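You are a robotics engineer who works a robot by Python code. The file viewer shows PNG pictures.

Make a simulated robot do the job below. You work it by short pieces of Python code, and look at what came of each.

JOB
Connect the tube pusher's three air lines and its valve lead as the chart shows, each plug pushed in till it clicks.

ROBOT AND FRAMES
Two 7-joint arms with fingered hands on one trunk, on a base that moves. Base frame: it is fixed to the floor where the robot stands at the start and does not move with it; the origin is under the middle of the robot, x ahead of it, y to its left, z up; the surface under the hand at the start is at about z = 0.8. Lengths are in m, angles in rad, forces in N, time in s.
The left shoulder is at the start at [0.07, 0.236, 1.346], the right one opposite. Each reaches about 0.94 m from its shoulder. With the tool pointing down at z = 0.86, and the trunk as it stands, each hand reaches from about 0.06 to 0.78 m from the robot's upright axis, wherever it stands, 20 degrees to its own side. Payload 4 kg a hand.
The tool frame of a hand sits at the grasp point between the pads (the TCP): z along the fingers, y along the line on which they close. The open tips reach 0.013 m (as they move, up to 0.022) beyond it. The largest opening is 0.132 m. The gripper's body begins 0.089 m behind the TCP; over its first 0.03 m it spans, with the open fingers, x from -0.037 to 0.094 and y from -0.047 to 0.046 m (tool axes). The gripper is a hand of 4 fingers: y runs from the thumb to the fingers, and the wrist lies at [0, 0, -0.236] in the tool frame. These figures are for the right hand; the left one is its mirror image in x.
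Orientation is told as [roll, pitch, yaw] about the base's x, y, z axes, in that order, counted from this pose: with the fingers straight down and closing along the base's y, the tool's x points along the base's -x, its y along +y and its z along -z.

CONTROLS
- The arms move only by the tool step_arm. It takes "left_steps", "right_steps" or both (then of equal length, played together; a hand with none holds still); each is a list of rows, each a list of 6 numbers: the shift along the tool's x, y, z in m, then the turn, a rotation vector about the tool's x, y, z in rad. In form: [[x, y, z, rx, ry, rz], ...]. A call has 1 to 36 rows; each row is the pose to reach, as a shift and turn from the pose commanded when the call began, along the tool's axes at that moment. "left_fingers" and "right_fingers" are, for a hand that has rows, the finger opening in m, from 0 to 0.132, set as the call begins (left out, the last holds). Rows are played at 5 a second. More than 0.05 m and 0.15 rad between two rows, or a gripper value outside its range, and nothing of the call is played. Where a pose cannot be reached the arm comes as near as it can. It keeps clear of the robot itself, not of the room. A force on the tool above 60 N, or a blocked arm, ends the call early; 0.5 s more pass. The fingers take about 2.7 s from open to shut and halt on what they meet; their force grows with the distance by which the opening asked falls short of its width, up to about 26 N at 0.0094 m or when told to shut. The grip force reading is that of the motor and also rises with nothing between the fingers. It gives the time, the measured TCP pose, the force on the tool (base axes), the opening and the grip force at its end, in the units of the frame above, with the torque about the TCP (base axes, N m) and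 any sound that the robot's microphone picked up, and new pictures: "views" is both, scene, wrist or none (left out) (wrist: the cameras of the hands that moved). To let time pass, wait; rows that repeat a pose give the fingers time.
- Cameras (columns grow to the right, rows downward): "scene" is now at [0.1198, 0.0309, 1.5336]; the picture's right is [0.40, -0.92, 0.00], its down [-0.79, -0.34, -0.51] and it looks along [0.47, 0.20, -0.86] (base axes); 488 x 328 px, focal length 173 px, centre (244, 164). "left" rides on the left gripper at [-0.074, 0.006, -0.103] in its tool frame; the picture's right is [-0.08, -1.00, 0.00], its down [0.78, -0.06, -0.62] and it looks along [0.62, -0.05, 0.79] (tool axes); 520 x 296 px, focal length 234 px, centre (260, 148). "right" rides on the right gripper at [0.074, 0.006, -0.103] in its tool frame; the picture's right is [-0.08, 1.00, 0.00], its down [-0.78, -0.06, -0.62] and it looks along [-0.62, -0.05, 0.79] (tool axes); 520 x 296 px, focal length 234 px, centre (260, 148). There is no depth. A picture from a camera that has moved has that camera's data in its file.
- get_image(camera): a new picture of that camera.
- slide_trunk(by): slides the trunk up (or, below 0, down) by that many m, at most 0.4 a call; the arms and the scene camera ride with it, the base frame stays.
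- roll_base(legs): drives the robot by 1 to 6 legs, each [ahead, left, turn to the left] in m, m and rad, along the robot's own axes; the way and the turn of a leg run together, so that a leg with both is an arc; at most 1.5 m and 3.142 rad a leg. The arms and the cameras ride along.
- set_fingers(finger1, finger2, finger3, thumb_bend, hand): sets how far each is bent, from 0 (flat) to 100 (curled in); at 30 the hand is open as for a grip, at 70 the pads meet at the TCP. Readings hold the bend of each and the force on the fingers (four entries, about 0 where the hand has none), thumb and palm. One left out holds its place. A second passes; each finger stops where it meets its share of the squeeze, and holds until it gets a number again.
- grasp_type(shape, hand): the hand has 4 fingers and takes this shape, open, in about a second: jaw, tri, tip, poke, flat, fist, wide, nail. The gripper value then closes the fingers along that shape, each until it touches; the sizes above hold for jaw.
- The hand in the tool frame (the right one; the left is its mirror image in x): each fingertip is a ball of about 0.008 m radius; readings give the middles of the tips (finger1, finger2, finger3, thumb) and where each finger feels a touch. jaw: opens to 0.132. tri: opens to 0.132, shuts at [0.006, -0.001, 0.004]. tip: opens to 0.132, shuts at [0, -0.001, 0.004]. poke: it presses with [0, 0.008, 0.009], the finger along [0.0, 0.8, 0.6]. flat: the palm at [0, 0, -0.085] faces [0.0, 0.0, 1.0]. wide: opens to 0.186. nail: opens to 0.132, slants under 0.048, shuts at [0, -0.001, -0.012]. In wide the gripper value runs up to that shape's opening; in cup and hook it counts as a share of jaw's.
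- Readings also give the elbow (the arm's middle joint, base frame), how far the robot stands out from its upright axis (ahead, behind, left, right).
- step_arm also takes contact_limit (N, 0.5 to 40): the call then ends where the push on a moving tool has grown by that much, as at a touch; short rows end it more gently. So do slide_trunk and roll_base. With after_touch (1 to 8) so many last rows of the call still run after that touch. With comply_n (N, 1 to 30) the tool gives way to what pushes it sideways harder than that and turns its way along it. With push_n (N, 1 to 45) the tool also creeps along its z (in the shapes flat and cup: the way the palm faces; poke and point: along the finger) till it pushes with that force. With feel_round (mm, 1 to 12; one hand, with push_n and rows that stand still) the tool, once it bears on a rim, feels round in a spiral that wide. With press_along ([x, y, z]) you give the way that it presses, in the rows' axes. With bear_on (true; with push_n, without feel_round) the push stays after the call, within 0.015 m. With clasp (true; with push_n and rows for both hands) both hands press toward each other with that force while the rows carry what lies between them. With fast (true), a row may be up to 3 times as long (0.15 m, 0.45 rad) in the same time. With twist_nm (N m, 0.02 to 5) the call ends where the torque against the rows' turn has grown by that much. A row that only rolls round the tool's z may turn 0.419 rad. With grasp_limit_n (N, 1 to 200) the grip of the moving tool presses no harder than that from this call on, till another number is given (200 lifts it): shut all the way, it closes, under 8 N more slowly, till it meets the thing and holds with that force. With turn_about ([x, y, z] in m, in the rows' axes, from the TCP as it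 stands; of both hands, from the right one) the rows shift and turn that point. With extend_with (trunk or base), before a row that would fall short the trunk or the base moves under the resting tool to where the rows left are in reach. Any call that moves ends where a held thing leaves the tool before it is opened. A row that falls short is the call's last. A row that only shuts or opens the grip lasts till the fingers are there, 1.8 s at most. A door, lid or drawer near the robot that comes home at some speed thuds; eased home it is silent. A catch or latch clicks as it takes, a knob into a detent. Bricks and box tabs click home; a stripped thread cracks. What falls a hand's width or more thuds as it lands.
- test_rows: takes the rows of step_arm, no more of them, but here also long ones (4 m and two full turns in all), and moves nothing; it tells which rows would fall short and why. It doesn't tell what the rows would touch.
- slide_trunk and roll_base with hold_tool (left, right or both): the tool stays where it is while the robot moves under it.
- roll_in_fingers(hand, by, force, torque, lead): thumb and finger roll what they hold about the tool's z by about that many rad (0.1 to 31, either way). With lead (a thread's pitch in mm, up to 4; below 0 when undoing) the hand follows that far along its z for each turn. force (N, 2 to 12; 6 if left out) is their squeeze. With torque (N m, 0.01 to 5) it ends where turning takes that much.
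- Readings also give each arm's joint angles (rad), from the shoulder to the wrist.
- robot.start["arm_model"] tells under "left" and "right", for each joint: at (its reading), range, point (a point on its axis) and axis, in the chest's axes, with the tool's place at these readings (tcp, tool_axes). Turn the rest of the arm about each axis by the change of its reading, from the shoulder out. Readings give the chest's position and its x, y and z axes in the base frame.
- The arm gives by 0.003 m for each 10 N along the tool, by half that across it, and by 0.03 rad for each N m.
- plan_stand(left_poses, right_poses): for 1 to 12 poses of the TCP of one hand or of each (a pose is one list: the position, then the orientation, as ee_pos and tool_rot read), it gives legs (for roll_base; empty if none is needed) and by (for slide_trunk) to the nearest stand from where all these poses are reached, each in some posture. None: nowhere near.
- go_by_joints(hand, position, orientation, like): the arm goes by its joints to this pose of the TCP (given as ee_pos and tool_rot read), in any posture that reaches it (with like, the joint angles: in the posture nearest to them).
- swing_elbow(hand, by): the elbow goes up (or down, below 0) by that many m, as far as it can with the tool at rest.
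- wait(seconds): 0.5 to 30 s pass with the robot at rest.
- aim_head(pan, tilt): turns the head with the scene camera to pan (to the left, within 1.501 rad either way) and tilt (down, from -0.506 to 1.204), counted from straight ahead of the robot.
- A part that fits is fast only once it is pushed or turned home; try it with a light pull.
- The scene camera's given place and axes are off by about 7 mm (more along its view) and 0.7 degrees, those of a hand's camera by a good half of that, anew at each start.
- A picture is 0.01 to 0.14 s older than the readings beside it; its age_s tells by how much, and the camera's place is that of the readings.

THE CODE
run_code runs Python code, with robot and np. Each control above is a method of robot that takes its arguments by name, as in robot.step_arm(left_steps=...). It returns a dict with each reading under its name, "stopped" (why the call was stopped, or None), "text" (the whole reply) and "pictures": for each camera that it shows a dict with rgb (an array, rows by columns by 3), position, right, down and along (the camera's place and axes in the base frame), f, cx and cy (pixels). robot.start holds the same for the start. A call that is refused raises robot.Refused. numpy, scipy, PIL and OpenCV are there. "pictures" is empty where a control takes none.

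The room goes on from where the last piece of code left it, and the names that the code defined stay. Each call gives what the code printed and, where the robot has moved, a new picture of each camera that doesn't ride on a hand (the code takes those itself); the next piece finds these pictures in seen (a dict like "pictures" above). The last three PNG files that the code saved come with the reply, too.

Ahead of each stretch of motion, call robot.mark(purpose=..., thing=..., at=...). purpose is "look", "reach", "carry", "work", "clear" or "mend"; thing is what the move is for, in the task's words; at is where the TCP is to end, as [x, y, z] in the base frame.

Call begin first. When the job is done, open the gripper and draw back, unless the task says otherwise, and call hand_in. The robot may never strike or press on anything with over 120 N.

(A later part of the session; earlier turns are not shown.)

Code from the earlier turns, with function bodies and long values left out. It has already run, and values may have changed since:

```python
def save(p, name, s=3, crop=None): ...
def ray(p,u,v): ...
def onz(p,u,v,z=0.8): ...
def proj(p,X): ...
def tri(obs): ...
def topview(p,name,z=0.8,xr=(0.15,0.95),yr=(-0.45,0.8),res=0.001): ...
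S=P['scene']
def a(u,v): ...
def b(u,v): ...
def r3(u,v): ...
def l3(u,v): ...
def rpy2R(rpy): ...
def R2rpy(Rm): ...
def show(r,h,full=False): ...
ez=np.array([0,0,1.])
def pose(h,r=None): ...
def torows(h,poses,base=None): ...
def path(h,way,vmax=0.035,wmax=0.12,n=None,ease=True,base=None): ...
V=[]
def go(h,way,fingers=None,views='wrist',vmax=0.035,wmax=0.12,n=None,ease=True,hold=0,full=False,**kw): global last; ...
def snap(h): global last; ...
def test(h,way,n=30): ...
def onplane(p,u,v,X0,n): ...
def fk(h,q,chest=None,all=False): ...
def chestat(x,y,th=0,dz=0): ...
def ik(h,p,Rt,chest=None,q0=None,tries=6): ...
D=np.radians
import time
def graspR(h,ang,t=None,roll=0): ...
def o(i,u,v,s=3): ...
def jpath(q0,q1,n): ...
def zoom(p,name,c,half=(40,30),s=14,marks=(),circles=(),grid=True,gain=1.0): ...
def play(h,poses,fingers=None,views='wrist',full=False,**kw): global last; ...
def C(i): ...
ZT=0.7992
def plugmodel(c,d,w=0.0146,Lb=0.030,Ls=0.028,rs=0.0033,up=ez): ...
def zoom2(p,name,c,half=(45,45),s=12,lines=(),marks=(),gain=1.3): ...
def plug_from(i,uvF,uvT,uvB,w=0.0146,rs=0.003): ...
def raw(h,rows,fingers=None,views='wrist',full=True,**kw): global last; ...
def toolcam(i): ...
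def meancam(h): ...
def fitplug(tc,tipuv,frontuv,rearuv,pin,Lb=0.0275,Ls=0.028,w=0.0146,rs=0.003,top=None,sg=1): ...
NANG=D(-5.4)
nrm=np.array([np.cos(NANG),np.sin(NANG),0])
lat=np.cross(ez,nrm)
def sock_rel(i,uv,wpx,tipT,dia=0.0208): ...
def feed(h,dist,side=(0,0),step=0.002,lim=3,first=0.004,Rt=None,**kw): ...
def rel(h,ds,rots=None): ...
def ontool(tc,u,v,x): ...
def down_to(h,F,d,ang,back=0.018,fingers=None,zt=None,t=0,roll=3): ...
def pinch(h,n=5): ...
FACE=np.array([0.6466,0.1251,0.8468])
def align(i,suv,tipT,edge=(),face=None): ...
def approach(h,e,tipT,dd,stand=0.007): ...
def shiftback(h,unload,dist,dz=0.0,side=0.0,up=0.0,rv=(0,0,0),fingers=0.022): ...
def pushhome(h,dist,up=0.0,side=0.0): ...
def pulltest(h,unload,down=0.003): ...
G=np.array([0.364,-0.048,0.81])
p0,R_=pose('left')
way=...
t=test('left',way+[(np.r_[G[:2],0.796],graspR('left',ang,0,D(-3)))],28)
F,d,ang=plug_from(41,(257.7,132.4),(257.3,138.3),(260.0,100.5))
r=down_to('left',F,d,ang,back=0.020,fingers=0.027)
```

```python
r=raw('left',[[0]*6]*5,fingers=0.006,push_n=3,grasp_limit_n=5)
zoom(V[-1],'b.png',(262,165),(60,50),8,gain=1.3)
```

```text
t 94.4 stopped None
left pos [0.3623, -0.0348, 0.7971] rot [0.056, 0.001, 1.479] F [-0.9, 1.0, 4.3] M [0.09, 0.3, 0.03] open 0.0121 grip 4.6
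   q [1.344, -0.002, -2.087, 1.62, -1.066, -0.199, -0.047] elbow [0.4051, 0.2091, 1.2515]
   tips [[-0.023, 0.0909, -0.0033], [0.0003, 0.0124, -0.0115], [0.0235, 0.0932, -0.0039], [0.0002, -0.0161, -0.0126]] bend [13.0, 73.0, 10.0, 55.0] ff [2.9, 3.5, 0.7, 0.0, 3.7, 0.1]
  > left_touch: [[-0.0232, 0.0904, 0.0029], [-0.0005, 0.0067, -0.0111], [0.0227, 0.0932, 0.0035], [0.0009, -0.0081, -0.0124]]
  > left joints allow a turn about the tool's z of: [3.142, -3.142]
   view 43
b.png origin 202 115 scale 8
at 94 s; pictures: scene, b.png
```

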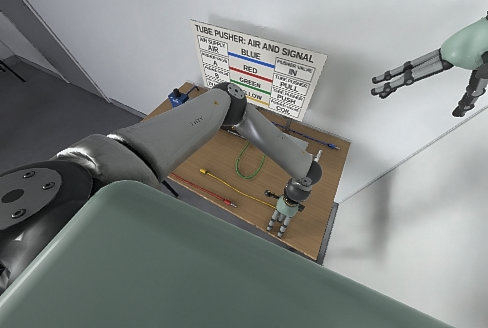

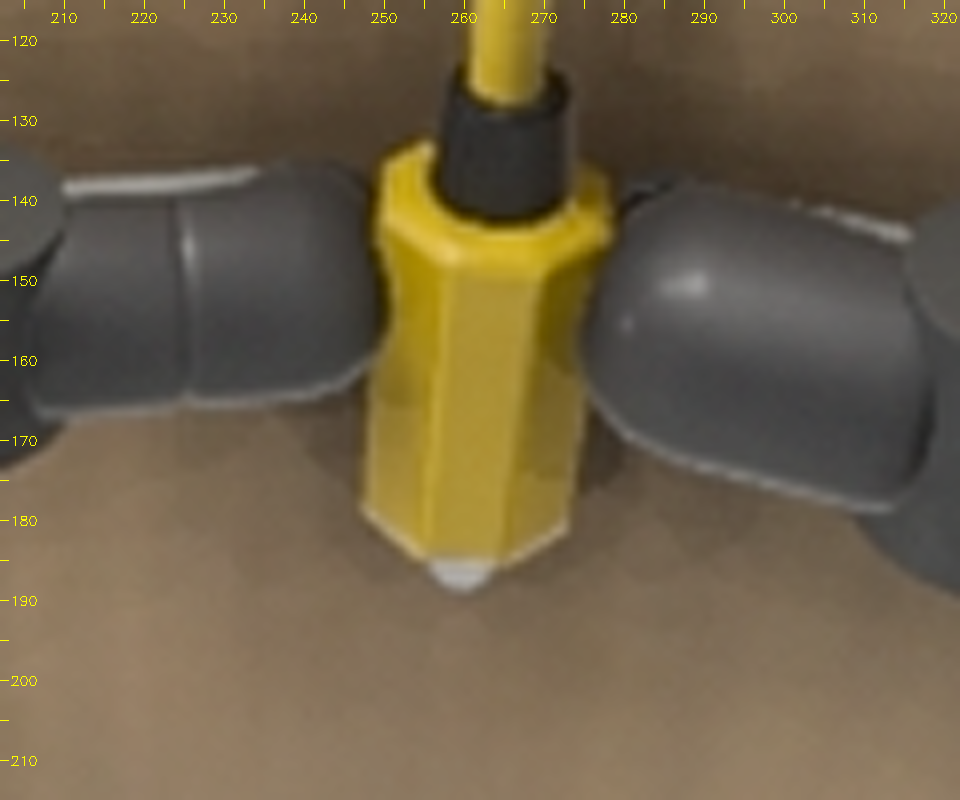

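```python
SC=FACE+lat*0.268
robot.mark(purpose='carry',thing='yellow valve lead plug to PUSHER VALVE COIL',at=list(map(float,SC-nrm*0.03)))
r=raw('left',rel('left',[(0,0,z) for z in (0.006,0.012,0.014)]),fingers=0.0,grasp_limit_n=18)
r=robot.set_fingers(finger1=0,finger3=0,hand='left'); last=r; show(r,'left',True); print(r['left_shape'])
p=snap('left'); save(p,'a.png',2)
zoom(V[-1],'b.png',(262,165),(60,50),8,gain=1.3)
```

```text
t 95.5 stopped None
left pos [0.3615, -0.0357, 0.8103] rot [0.048, 0.001, 1.48] F [0.9, -0.3, -0.6] M [-0.03, 0.01, 0.02] open 0.0102 grip 18.5
   q [1.365, 0.007, -2.07, 1.656, -1.089, -0.201, -0.021] elbow [0.4075, 0.2105, 1.2589]
   tips [[-0.0228, 0.0778, 0.0038], [0.0, 0.0126, -0.0118], [0.0229, 0.0861, 0.0009], [0.0001, -0.0155, -0.0125]] bend [27.0, 73.0, 16.0, 90.0] ff [0.0, 14.7, 0.0, 0.0, 14.5, 0.0]
  > left_touch: [-, [-0.0002, 0.0075, -0.0127], -, [-0.0001, -0.0077, -0.0135]]
  > left joints allow a turn about the tool's z of: [3.316, -3.142]
   view 44
t 96.4 stopped None
left pos [0.3615, -0.0358, 0.8102] rot [0.048, 0.001, 1.48] F [-0.3, 0.1, -0.8] M [0.05, -0.01, -0.01] open 0.1022 grip 15.4
   q [1.365, 0.005, -2.07, 1.656, -1.089, -0.201, -0.021] elbow [0.4075, 0.2105, 1.2589]
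   tips [[-0.0229, 0.0997, -0.0102], [0.0, 0.0126, -0.0118], [0.0238, 0.0853, 0.0014], [0.0001, -0.0155, -0.0125]] bend [4.0, 73.0, 17.0, 90.0] ff [0.0, 14.6, 0.0, 0.0, 14.7, 0.0]
  > left_touch: [-, [0.0, 0.007, -0.0116], -, [0.0003, -0.0079, -0.013]]
fingers
   view 45
b.png origin 202 115 scale 8
at 96 s; pictures: scene, a.png, b.png
```

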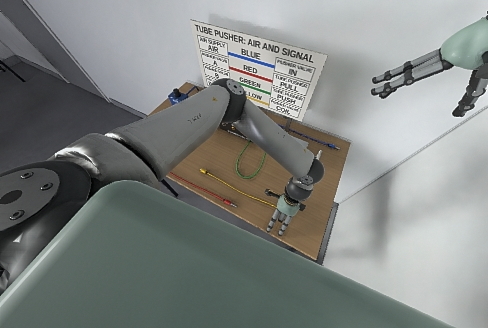

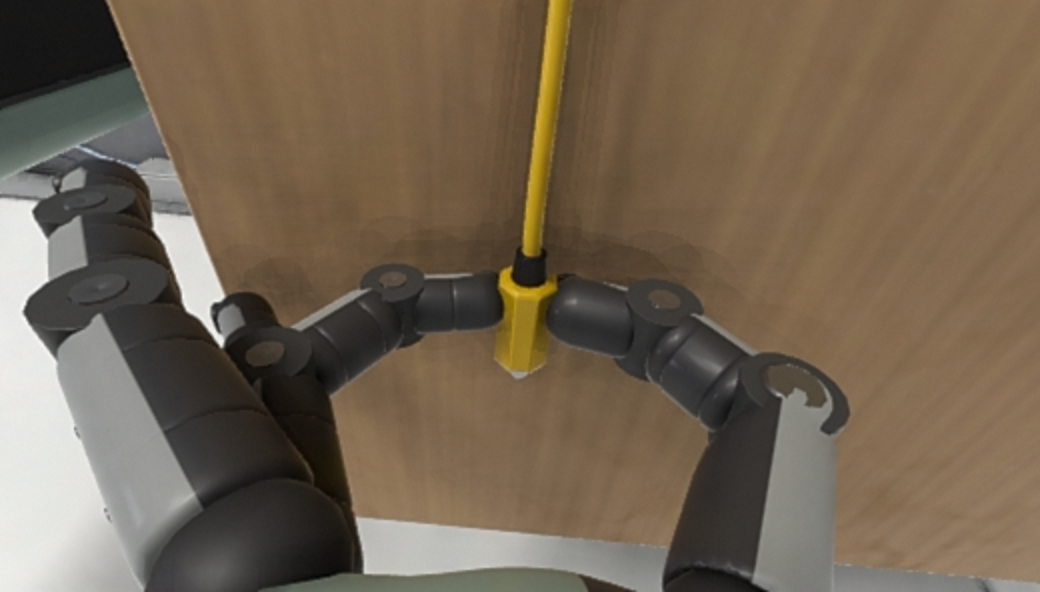

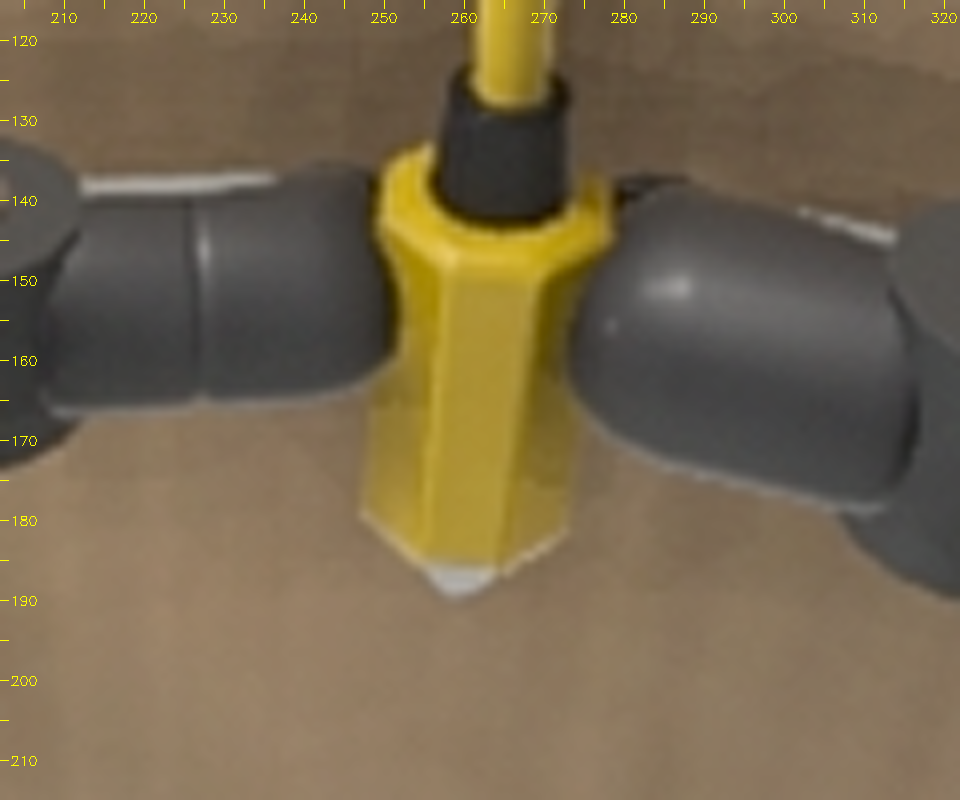

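```python
Ri=graspR('left',NANG,D(0),D(-39))
tipT=np.array([0.028,-0.001,-0.0125])
SC=FACE+lat*0.267
tg=SC-nrm*0.035-Ri@tipT
p0,R_=pose('left')
way=[(p0+[0.005,0.015,0.04],R_),(np.array([0.44,0.12,0.895]),graspR('left',D(-78),0,D(-8))),(np.array([0.535,0.28,0.885]),graspR('left',D(-42),0,D(-22))),(tg,Ri)]
t=test('left',way+[(tg+nrm*0.045,Ri)],30)
if 'every row' in t['text']:
    r=go('left',way,vmax=0.027,wmax=0.10,full=True); save(V[-1],'a.png',3)
    zoom(V[-1],'b.png',(260,185),(45,65),10,gain=1.4)
```

```text
left hand would fall short: row 29, 30 (row 29: the arm is stretched; short by 0.016 m and 0.0 rad; the last pose is in reach with the trunk moved by -0.1 m; with extend_with the robot looks for a place from which the rows are in reach)
left fingertips at the last pose, as now bent (base frame): [[0.625, 0.314, 0.909], [0.655, 0.382, 0.856], [0.671, 0.315, 0.891], [0.657, 0.403, 0.839]]
at 96 s; pictures: scene
```

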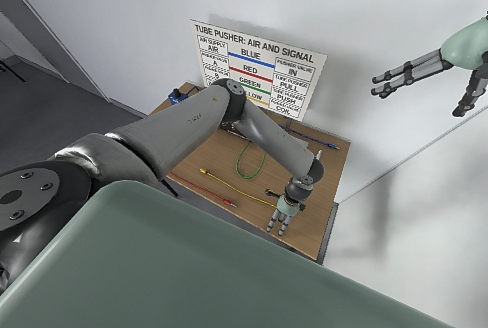

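```python
def sock(l): return FACE+lat*l
def tcp_at(h,l,ahead,roll,t=0):
    Rm=graspR(h,NANG,D(t),D(roll)); return sock(l)-nrm*ahead-Rm@np.array([0,0,-0.01]),Rm
jobs=[('left','COIL',*tcp_at('left',0.267,0.015,-39)),('left','CTRL',*tcp_at('left',0.37,0.015,-39)),('left','A',*tcp_at('left',0.209,0.025,-5)),('left','AIR',*tcp_at('left',0.58,0.025,0)),
('left','PULL',*tcp_at('left',-0.137,0.025,0)),('left','rL',np.array([0.36,0.72,0.797]),graspR('left',D(85),0,D(-3))),('left','rR',np.array([0.42,-0.05,0.797]),graspR('left',D(-80),0,D(-3))),
('left','yL',np.array([0.49,0.69,0.797]),graspR('left',D(72),0,D(-3))),('right','bRflip',np.array([0.786,-0.16,0.797]),graspR('right',D(85),0,D(3)))]
t0=time.time()
for st in [(0.10,0.12,0,-0.1),(0.14,0.16,0,-0.08),(0.14,0.2,0,-0.12)]:
    print(st)
    for h,nm,pp,Rm in jobs:
        yaw=np.arctan2(Rm[1,0],Rm[0,0]) if h=='left' else -np.arctan2(-Rm[1,0],-Rm[0,0])
        c,q,e,mg,el=ik(h,pp,Rm,chestat(*st),q0=[1.2,0.5,-1.6,1.2,-1.0,0,yaw+0.5])
        print(f'  {h:5s} {nm:6s} err {e:.3f} margin {mg:.2f}',np.round(q,2),np.round(el,2))
print(time.time()-t0)
print('legs', onz(S,533/3,588/3,0), onz(V[28],1500/3,345/3,0))
print(last['stands out'])
```

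```text
(0.1, 0.12, 0, -0.1)
  left  COIL   err 0.000 margin 0.49 [ 1.39  0.92 -1.78  1.3  -0.98  0.64  0.37] [0.4  0.61 1.2 ]
  left  CTRL   err 0.000 margin 0.44 [ 1.49  0.87 -2.02  0.97 -1.03  0.92  0.12] [0.41 0.6  1.21]
  left  A      err 0.000 margin 0.35 [ 1.65  0.68 -2.01  1.64 -1.11  0.09  0.87] [0.46 0.55 1.26]
  left  AIR    err 0.000 margin 0.26 [ 1.55  0.85 -2.06  0.73 -1.21  0.36 -0.15] [0.42 0.6  1.23]
  left  PULL   err 0.000 margin 0.14 [ 1.62 -0.26 -2.02  1.13 -1.17  0.24  1.34] [0.5  0.24 1.25]
  left  rL     err 0.000 margin 0.63 [ 0.29  1.88 -1.15  1.88 -0.64  0.06  1.6 ] [0.16 0.69 1.32]
  left  rR     err 0.000 margin 0.06 [ 1.5  -0.34 -1.95  1.52 -1.18 -0.    0.47] [0.49 0.21 1.21]
  left  yL     err 0.000 margin 0.34 [ 0.87  1.51 -1.28  1.63 -1.12 -0.05  1.35] [0.22 0.7  1.22]
  right bRflip err 0.000 margin 0.17 [ 1.49  0.16 -2.4   0.51 -1.05  0.68 -0.93] [ 0.51 -0.15  1.2 ]
(0.14, 0.16, 0, -0.08)
  left  COIL   err 0.000 margin 0.53 [ 1.26  0.99 -1.65  1.51 -0.94  0.47  0.46] [0.42 0.67 1.2 ]
  left  CTRL   err 0.000 margin 0.46 [ 1.36  1.01 -1.81  1.27 -1.    0.69  0.22] [0.41 0.67 1.22]
  left  A      err 0.000 margin 0.37 [ 1.59  0.65 -1.99  1.77 -1.1  -0.01  1.01] [0.51 0.58 1.26]
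  left  AIR    err 0.000 margin 0.27 [ 1.53  1.04 -1.94  1.14 -1.19  0.15  0.03] [0.41 0.68 1.25]
  left  PULL   err 0.000 margin 0.04 [ 1.54 -0.36 -1.98  1.09 -1.2   0.16  1.39] [0.53 0.25 1.25]
  left  rL     err 0.000 margin 0.49 [ 0.27  1.9  -1.27  2.02 -0.5  -0.06  1.63] [0.2  0.73 1.35]
  left  rR     err 0.001 margin 0.00 [ 1.16 -0.4  -1.73  1.34 -1.47 -0.32  0.35] [0.49 0.23 1.14]
  left  yL     err 0.000 margin 0.48 [ 0.18  1.58 -0.73  1.83 -0.99 -0.11  1.47] [0.24 0.74 1.25]
  right bRflip err 0.000 margin 0.30 [ 1.46  0.41 -2.06  0.78 -1.16  0.32 -1.04] [ 0.54 -0.19  1.22]
(0.14, 0.2, 0, -0.12)
  left  COIL   err 0.000 margin 0.53 [ 1.33  0.98 -1.65  1.63 -0.94  0.43  0.6 ] [0.42 0.7  1.17]
  left  CTRL   err 0.000 margin 0.46 [ 1.43  1.05 -1.78  1.44 -1.01  0.62  0.37] [0.41 0.72 1.19]
  left  A      err 0.000 margin 0.37 [ 1.71  0.55 -2.03  1.81 -1.09  0.07  1.14] [0.52 0.59 1.26]
  left  AIR    err 0.000 margin 0.23 [ 1.69  1.06 -2.04  1.32 -1.24  0.15  0.18] [0.41 0.72 1.24]
  left  PULL   err 0.007 margin 0.00 [ 1.42 -0.4  -1.63  0.92 -1.46 -0.11  1.22] [0.51 0.27 1.18]
  left  rL     err 0.000 margin 0.31 [ 0.43  1.98 -1.3   2.2  -0.63 -0.12  1.71] [0.17 0.76 1.33]
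  left  rR     err 0.019 margin 0.00 [ 1.21 -0.4  -1.65  1.38 -1.47 -0.28  0.37] [0.5  0.27 1.12]
  left  yL     err 0.000 margin 0.50 [-0.3   1.75 -0.26  2.01 -0.94 -0.08  1.67] [0.26 0.78 1.27]
  right bRflip err 0.000 margin 0.28 [ 1.56  0.49 -2.12  0.83 -1.19  0.38 -1.08] [ 0.53 -0.18  1.21]
5.50688910484314
legs [0.3933 0.8192 0.    ] [-0.4904  1.1713  0.    ]
[0.625, 0.288, 0.304, 0.417]
at 96 s; pictures: none, as the robot has not moved
```

```python
for st in [(0.10,0.13,0,0)]:
    print(st)
    for h,nm,pp,Rm in jobs:
        yaw=np.arctan2(Rm[1,0],Rm[0,0]) if h=='left' else -np.arctan2(-Rm[1,0],-Rm[0,0])
        c,q,e,mg,el=ik(h,pp,Rm,chestat(*st),q0=[1.2,0.5,-1.6,1.2,-1.0,0,yaw+0.5])
        print(f'  {h:5s} {nm:6s} err {e:.3f} margin {mg:.2f}',np.round(q,2),np.round(el,2))
zoom(V[41],'a.png',(70,60),(70,60),8,gain=1.8)
p=snap('scene'); zoom(S,'b.png',(290,250),(50,30),10,gain=1.8)
print(onz(C(41),300/3,148/3,0), onz(C(41),325/3,135/3,0), onz(S,316.5,260,ZT), onz(S,114,146,ZT))
for z in (0,0.2,0.4,0.6): print(z,onz(S,287,248.5,z),onz(C(41),345/3,165/3,z))
```

```text
(0.1, 0.13, 0, 0)
  left  COIL   err 0.000 margin 0.55 [ 1.17  0.78 -1.71  1.05 -0.91  0.62  0.24] [0.42 0.59 1.24]
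  left  CTRL   err 0.000 margin 0.56 [ 1.25  0.7  -2.01  0.68 -0.9   0.99  0.08] [0.44 0.57 1.24]
  left  A      err 0.000 margin 0.40 [ 1.35  0.61 -1.87  1.44 -1.07 -0.05  0.73] [0.46 0.54 1.27]
  left  AIR    err 0.000 margin 0.45 [ 1.31  0.7  -2.09  0.48 -1.02  0.48 -0.12] [0.44 0.57 1.26]
  left  PULL   err 0.000 margin 0.05 [ 1.28 -0.35 -1.89  0.74 -1.23 -0.02  1.04] [0.47 0.22 1.25]
  left  rL     err 0.000 margin 0.81 [ 0.11  1.64 -1.08  1.7  -0.54 -0.04  1.55] [0.19 0.71 1.34]
  left  rR     err 0.000 margin 0.06 [ 1.12 -0.34 -1.89  1.2  -1.25 -0.29  0.15] [0.45 0.22 1.2 ]
  left  yL     err 0.000 margin 0.55 [ 0.68  1.36 -1.29  1.46 -0.92 -0.09  1.3 ] [0.24 0.7  1.27]
  right bRflip err 0.010 margin 0.00 [ 1.27  0.09 -2.57  0.29 -0.78  0.79 -0.79] [ 0.49 -0.12  1.22]
a.png origin 0 0 scale 8
   view 46
b.png origin 240 220 scale 10
[-0.3392 -0.2061  0.    ] [-0.2968 -0.1899  0.    ] [ 0.2458 -0.2086  0.7992] [0.3496 0.8744 0.7992]
0 [ 0.37   -0.2365  0.    ] [-0.2853 -0.2288  0.    ]
0.2 [ 0.3374 -0.2016  0.2   ] [-0.1478 -0.1724  0.2   ]
0.4 [ 0.3048 -0.1668  0.4   ] [-0.0104 -0.116   0.4   ]
0.6 [ 0.2721 -0.1319  0.6   ] [ 0.1271 -0.0597  0.6   ]
at 96 s; pictures: a.png, b.png
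```

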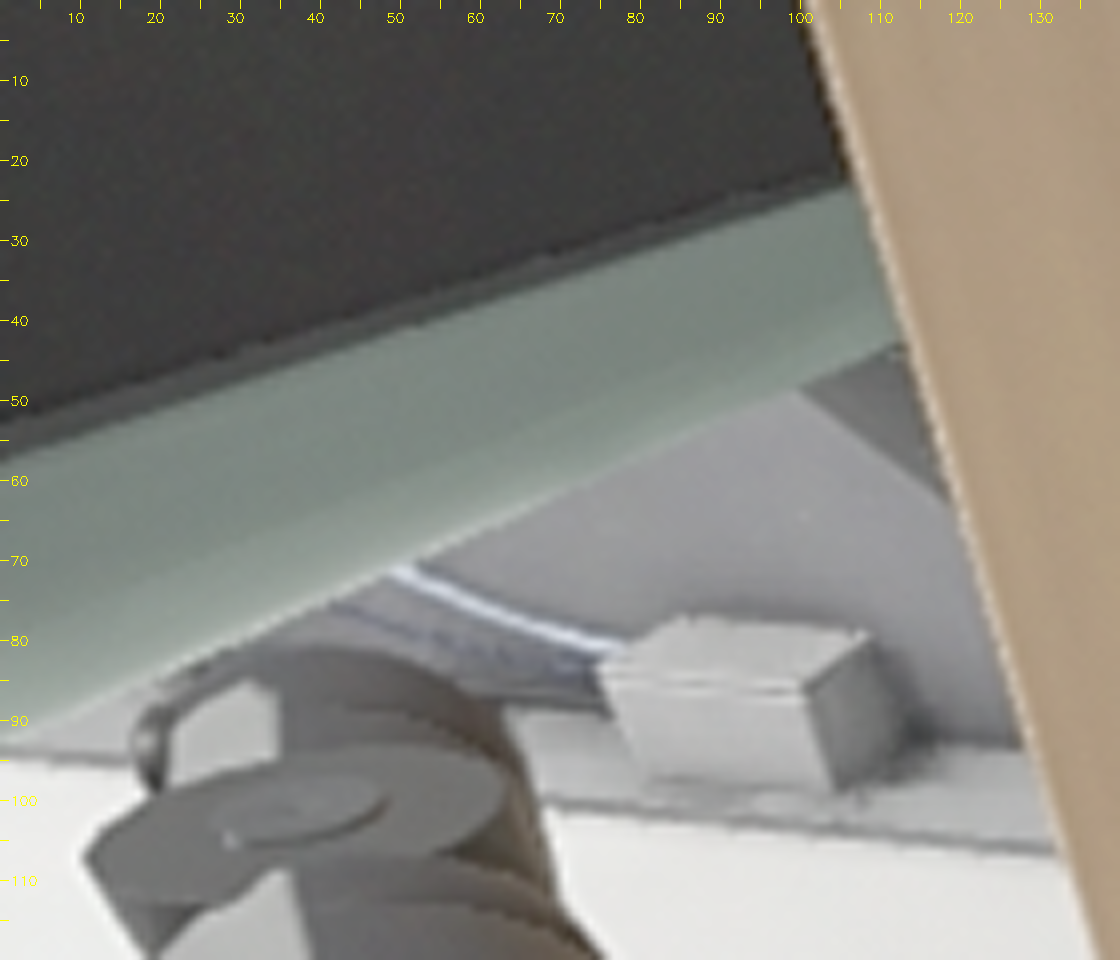

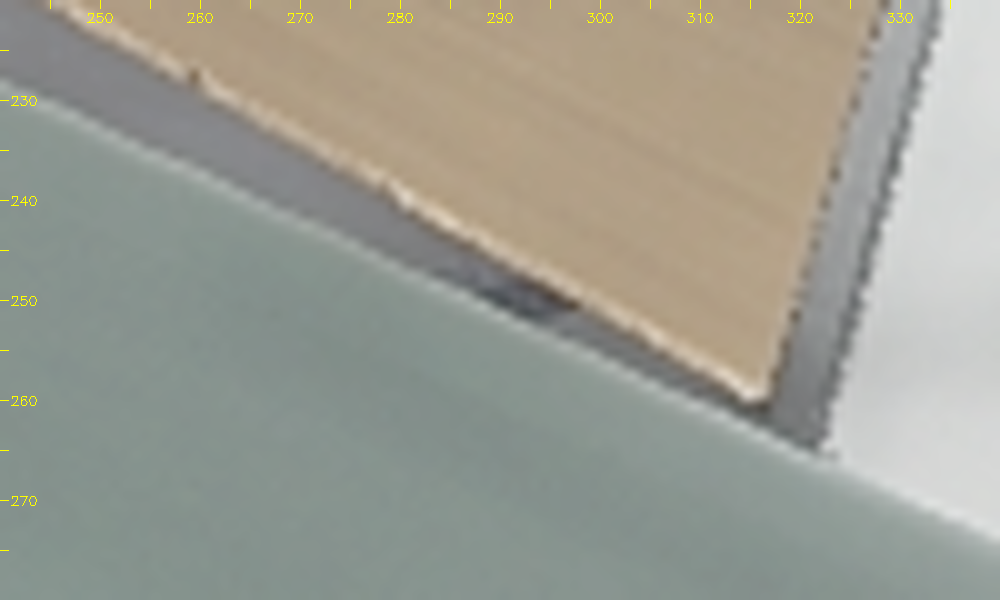

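```python
zoom(V[1],'a.png',(345,85),(75,50),9,gain=2.0)
topview(V[1],'b.png',z=0.21,xr=(-0.4,0.35),yr=(-0.45,0.45),res=0.001)
print(robot.plan_stand(left_poses=[list(map(float,np.r_[pp,R2rpy(Rm)])) for h,nm,pp,Rm in jobs if h=='left' and nm in('COIL','CTRL','A','AIR','yL','PULL')])['text'][:400])
```

```text
a.png origin 270 35 scale 9
legs: [[0.15, 0.15, 0.0]]
by: -0.2
at 96 s; pictures: scene, a.png, b.png
```

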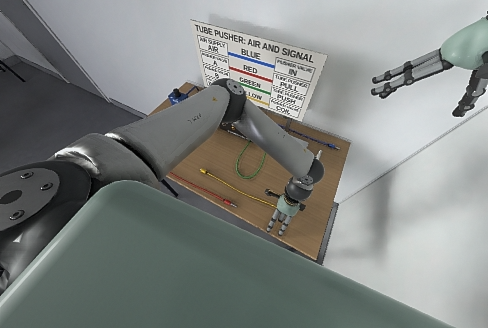

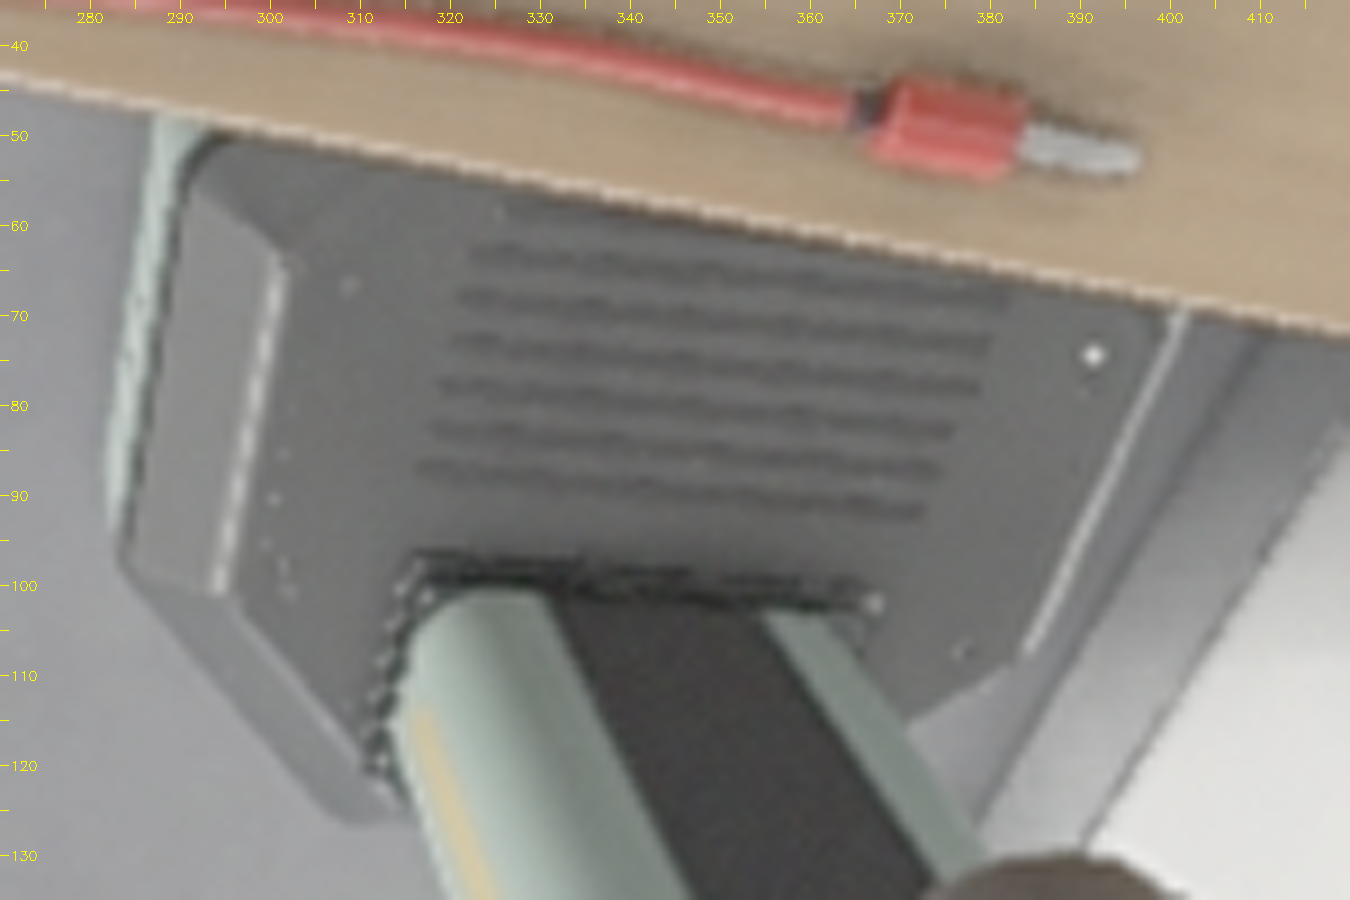

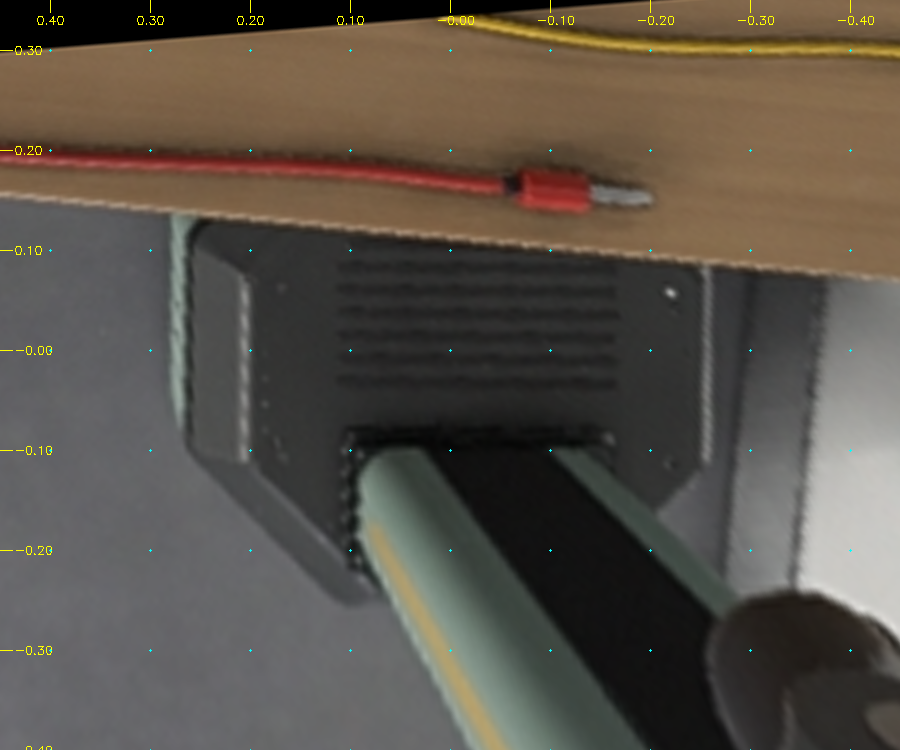

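```python
p0,R_=pose('left')
r=go('left',[(p0+[0.004,0.012,0.04],R_),(np.array([0.378,0.0,0.895]),graspR('left',D(-80),0,D(-6)))],vmax=0.027,wmax=0.10,full=True,views='none')
r=robot.roll_base(legs=[[0.10,0.135,0.0]],hold_tool='right'); last=r; show(r,'both',True); print(r['robot x, y, heading'],r['stands out'])
p=snap('left'); save(p,'a.png',2)
```

```text
t 98.1 stopped None
left pos [0.3802, 0.0019, 0.8957] rot [0.104, 0.004, 1.743] F [-0.3, -0.1, 0.4] M [-0.02, 0.0, 0.08] open 0.1042 grip 14.6
   q [1.489, 0.192, -1.92, 1.841, -1.213, -0.075, 0.232] elbow [0.4163, 0.2739, 1.3077]
   tips [[-0.0233, 0.102, -0.0117], [0.0, 0.0126, -0.0118], [0.0238, 0.0853, 0.0014], [0.0001, -0.0155, -0.0125]] bend [2.0, 73.0, 18.0, 90.0] ff [0.1, 14.6, 0.1, 0.0, 14.5, 0.0]
  > left_touch: [-, [0.0001, 0.0064, -0.0121], -, [-0.0003, -0.0077, -0.0123]]
  > left joints allow a turn about the tool's z of: [3.491, -2.793]
   rows 7 miss [0.0022 0.0019 0.0007]
t 102.3 stopped None
left pos [0.4777, 0.1352, 0.896] rot [0.106, 0.001, 1.738] F [-0.3, -0.1, -0.3] M [0.01, -0.01, 0.02] open 0.1042 grip 14.7
   q [1.491, 0.192, -1.92, 1.841, -1.213, -0.073, 0.23] elbow [0.5149, 0.4087, 1.3031]
   tips [[-0.0233, 0.102, -0.0117], [0.0, 0.0126, -0.0118], [0.0238, 0.0853, 0.0014], [0.0001, -0.0155, -0.0125]] bend [2.0, 73.0, 18.0, 90.0] ff [0.0, 14.6, 0.0, 0.0, 14.5, 0.1]
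right pos [0.5687, -0.2056, 1.2709] rot [0.001, 0.001, -0.003] F [0.6, -0.7, 0.7] M [0.01, -0.02, 0.0] open 0.132 grip 0.0
   q [2.77, 0.733, -2.529, 1.874, -1.368, 0.745, 0.801] elbow [0.2896, -0.3197, 1.5839]
   tips [[0.0229, 0.1016, -0.0107], [0.0004, 0.0741, 0.0051], [-0.0232, 0.1019, -0.0107], [0.0007, -0.076, 0.004]] bend [1.0, 30.0, 1.0, 30.0] ff [0.0, 0.1, 0.0, 0.0, 0.1, 0.0]
  > left_touch: [-, [-0.0002, 0.0071, -0.0114], -, [-0.0002, -0.008, -0.013]]
[0.1011, 0.1358, -0.0] [0.525, 0.288, 0.337, 0.542]
   view 47
at 103 s; pictures: scene, a.png
```

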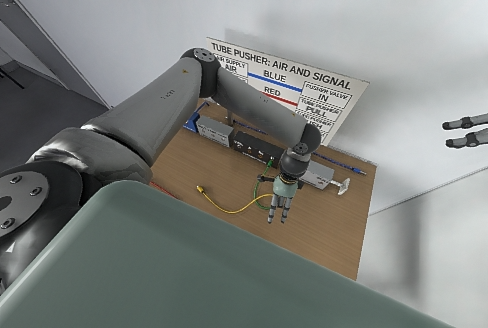

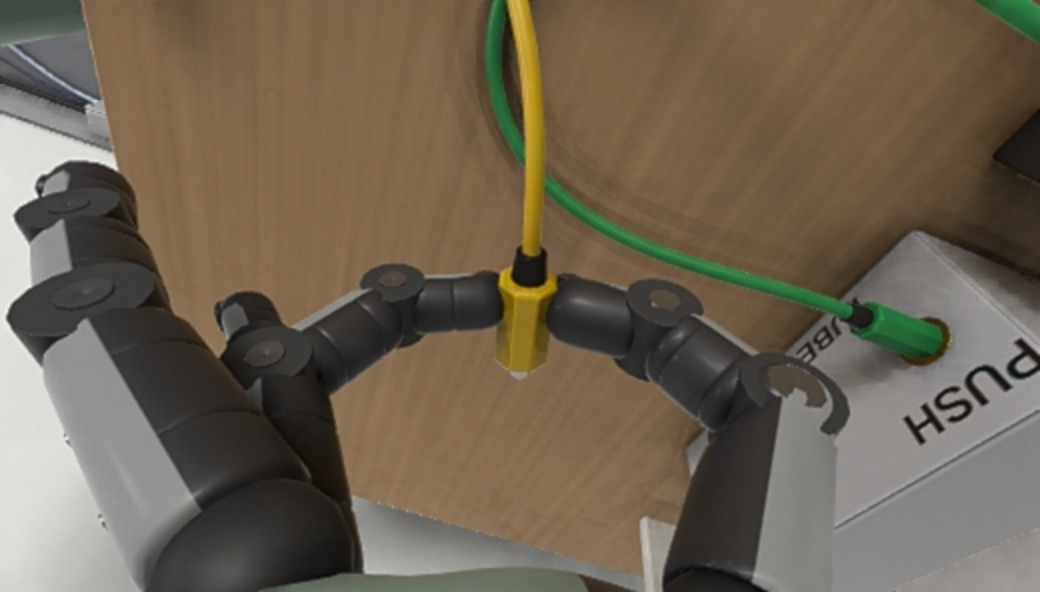

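```python
r=robot.set_fingers(finger3=0,hand='left'); last=r; show(r,'left',True)
p=snap('scene'); topview(p,'b.png',z=0.806,xr=(0.25,0.75),yr=(-0.15,0.85),res=0.00065)
```

```text
t 103.5 stopped None
left pos [0.478, 0.1356, 0.8959] rot [0.105, 0.001, 1.741] F [0.9, 0.7, 0.8] M [-0.01, -0.02, 0.0] open 0.1065 grip 14.2
   q [1.489, 0.192, -1.92, 1.84, -1.213, -0.073, 0.23] elbow [0.5149, 0.4087, 1.3031]
   tips [[-0.0228, 0.1031, -0.014], [0.0, 0.0126, -0.0118], [0.0226, 0.0829, 0.0024], [0.0001, -0.0155, -0.0125]] bend [0.0, 73.0, 19.0, 90.0] ff [0.0, 14.6, 0.0, 0.0, 14.6, 0.0]
  > left_touch: [-, [0.0006, 0.0066, -0.0121], -, [-0.0004, -0.0075, -0.0136]]
   view 48
at 104 s; pictures: scene, b.png
```

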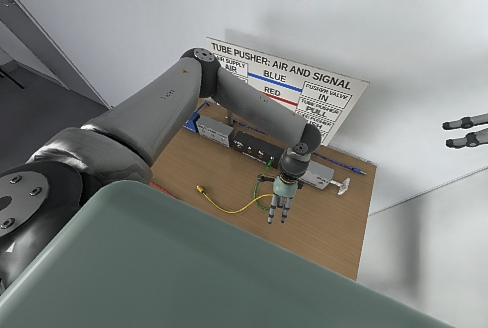

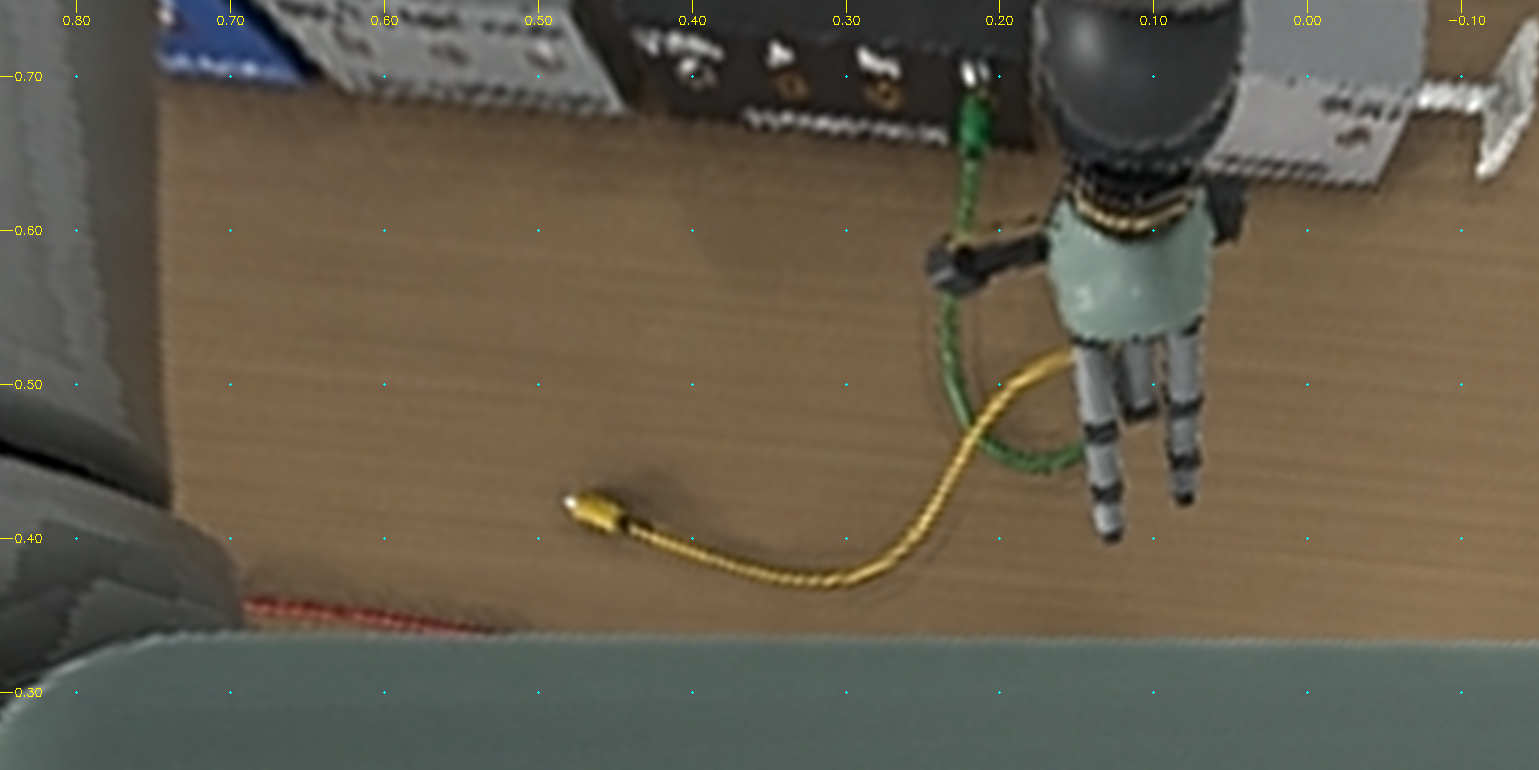

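```python
Ri=graspR('left',NANG,D(4),D(-50))
tg=SC-nrm*0.035-Ri@tipT
p0,R_=pose('left')
way=[(np.array([0.54,0.28,0.885]),graspR('left',D(-42),D(2),D(-26))),(tg,Ri)]
t=test('left',way+[(tg+nrm*0.05,graspR('left',NANG,D(11),D(-50)))],30)
if 'every row' in t['text']:
    r=go('left',way,vmax=0.025,wmax=0.10,full=True); save(V[-1],'a.png',3)
    zoom(V[-1],'b.png',(260,185),(45,65),10,gain=1.4)
```

```text
every row is in reach
left fingertips at the last pose, as now bent (base frame): [[0.629, 0.323, 0.924], [0.657, 0.381, 0.855], [0.677, 0.326, 0.903], [0.659, 0.399, 0.835]]
t 108.3 stopped None
left pos [0.609, 0.3851, 0.838] rot [0.871, 0.046, 3.104] F [-0.7, -0.5, -0.4] M [0.01, -0.02, 0.02] open 0.1065 grip 14.3
   q [1.045, 0.965, -1.672, 1.278, -0.679, 0.698, 0.319] elbow [0.3624, 0.6369, 1.2266]
   tips [[-0.0228, 0.1031, -0.014], [0.0, 0.0126, -0.0118], [0.0226, 0.0829, 0.0024], [0.0001, -0.0155, -0.0125]] bend [0.0, 73.0, 19.0, 90.0] ff [0.0, 14.5, 0.0, 0.0, 14.6, 0.0]
  > left_touch: [-, [0.0, 0.0076, -0.0126], -, [0.0003, -0.0087, -0.0131]]
  > left joints allow a turn about the tool's z of: [3.84, -3.142]
   rows 18 miss [ 0.0002 -0.     -0.0003]
   view 49
b.png origin 215 120 scale 10
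at 108 s; pictures: scene, a.png, b.png
```

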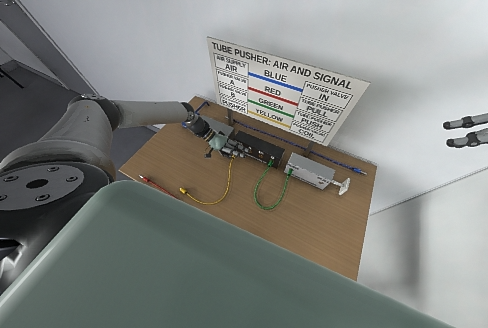

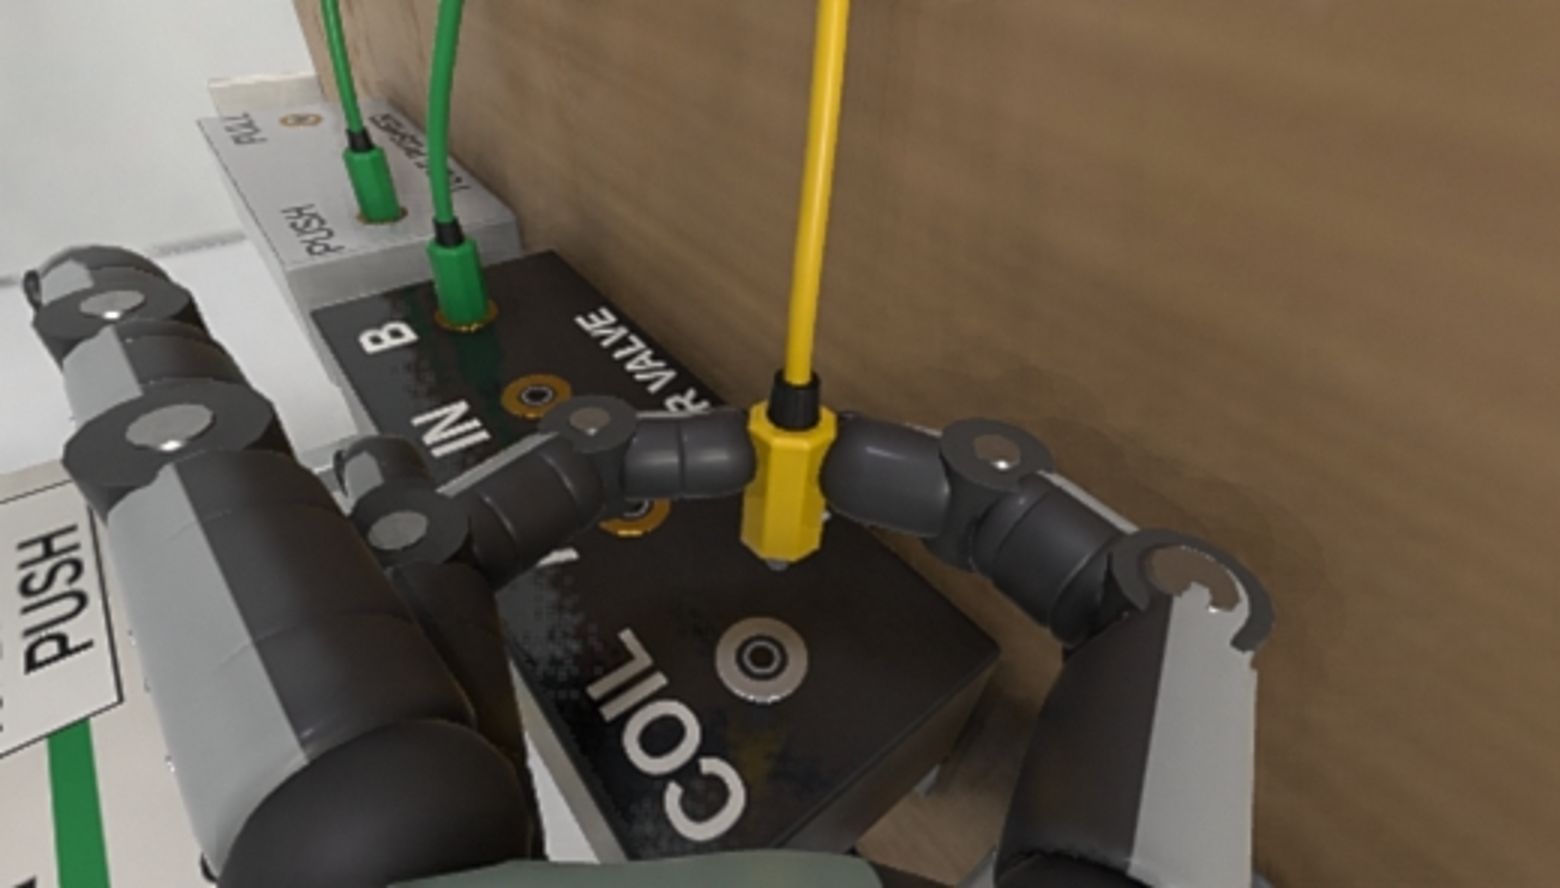

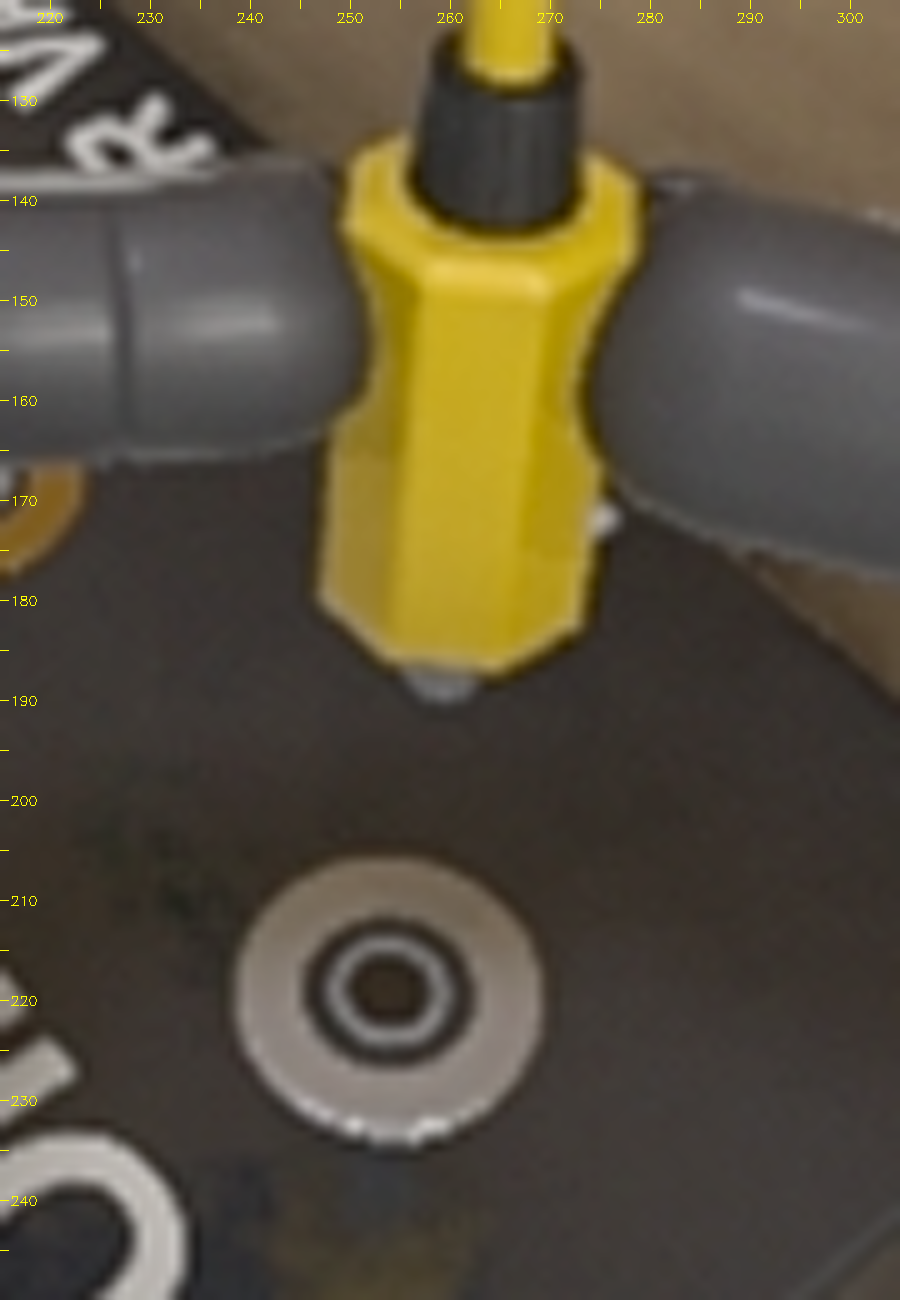

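```python
tc=meancam('left')
c,dd,tipT=fitplug(tc,(259.2,190.2),(259.6,186.8),(263.4,149.3),(0,-0.0006,-0.012),top=0.0073,Lb=0.0262,Ls=0.0085,rs=0.0027)
print('plug dir',pose('left')[1]@dd)
A_=align(49,(253.8,219.2),tipT,edge=[(293,178.2),(305,190.5),(333,216.8),(184.3,83.3),(240,133.2)])
for nm,uv in dict(IN=(537/3,396/3),A=(634/3,508/3)).items(): X=onplane(C(49),*uv,FACE,nrm); print(nm,X,(X-FACE)@lat)
print('top edge',onplane(C(49),312/3,312/3,FACE,nrm),onplane(C(49),520/3,670/3,FACE,nrm),onplane(C(49),630/3,858/3,FACE,nrm))
```

```text
left cam [-0.0765  0.007  -0.1074] [0.0007 0.0009 0.0008]
front [ 0.019  -0.0003 -0.0119] pitch up -0.6 yaw -0.9 tip [ 0.0275 -0.0005 -0.0118] res [-0.4  0.4  0.6 -0.7 -0.2  0.3  0.3 -0.1]
plug dir [ 0.999  -0.0359  0.0268]
edge offs [-0.0015  0.0003  0.0019 -0.0017  0.    ]
plane [0.6716 0.3899 0.8476] ahead,left,up [ 0.0353 -0.0002  0.0011]
height [0.6734 0.3889 0.8468] ahead,left,up [ 0.0372 -0.001   0.0003]
edge [0.6714 0.39   0.8477] ahead,left,up [ 0.0352 -0.0002  0.0011]
IN [0.6605 0.2716 0.8467] 0.14718922284659738
A [0.6661 0.331  0.8468] 0.20682560027798644
top edge [0.6522 0.1848 0.8899] [0.6686 0.3581 0.8922] [0.6731 0.4054 0.8927]
at 108 s; pictures: none, as the robot has not moved
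```

```python
tp,tR=pose('left'); e=A_['edge']
Ri=graspR('left',NANG,D(5),D(-50))
tip=tp+tR@tipT+nrm*(e[0]-0.005)+lat*e[1]+ez*e[2]
r=go('left',[(tip-Ri@tipT,Ri)],vmax=0.008,full=True,contact_limit=4)
save(V[-1],'a.png',3); zoom(V[-1],'b.png',(262,180),(50,45),11,gain=1.4)
```

```text
t 110.6 stopped stopped in row 6 (left hand): the force on the tool changed by as much as was asked; the commanded pose now lies on the row's line, as far along as the tool got
left pos [0.637, 0.3816, 0.8396] rot [0.876, 0.052, 3.112] F [-2.1, -0.4, 0.3] M [-0.02, -0.02, 0.01] open 0.1065 grip 14.9
   q [1.07, 0.892, -1.677, 1.166, -0.696, 0.74, 0.311] elbow [0.3809, 0.6181, 1.2255]
   tips [[-0.0228, 0.1031, -0.014], [0.0, 0.0126, -0.0118], [0.0226, 0.0829, 0.0024], [0.0001, -0.0155, -0.0125]] bend [0.0, 73.0, 19.0, 90.0] ff [0.0, 14.5, 0.1, 0.0, 14.7, 0.0]
  > left_touch: [-, [0.0001, 0.0065, -0.0117], -, [-0.0002, -0.0087, -0.0133]]
  > left joints allow a turn about the tool's z of: [3.84, -3.142]
  > stopped in row 6 (left hand): the force on the tool changed by as much as was asked; the commanded pose now lies on the row's line, as far along as the tool got
   rows 6 miss [-0.0022 -0.0002  0.0007]
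   view 50
b.png origin 212 135 scale 11
at 111 s; pictures: scene, a.png, b.png
```

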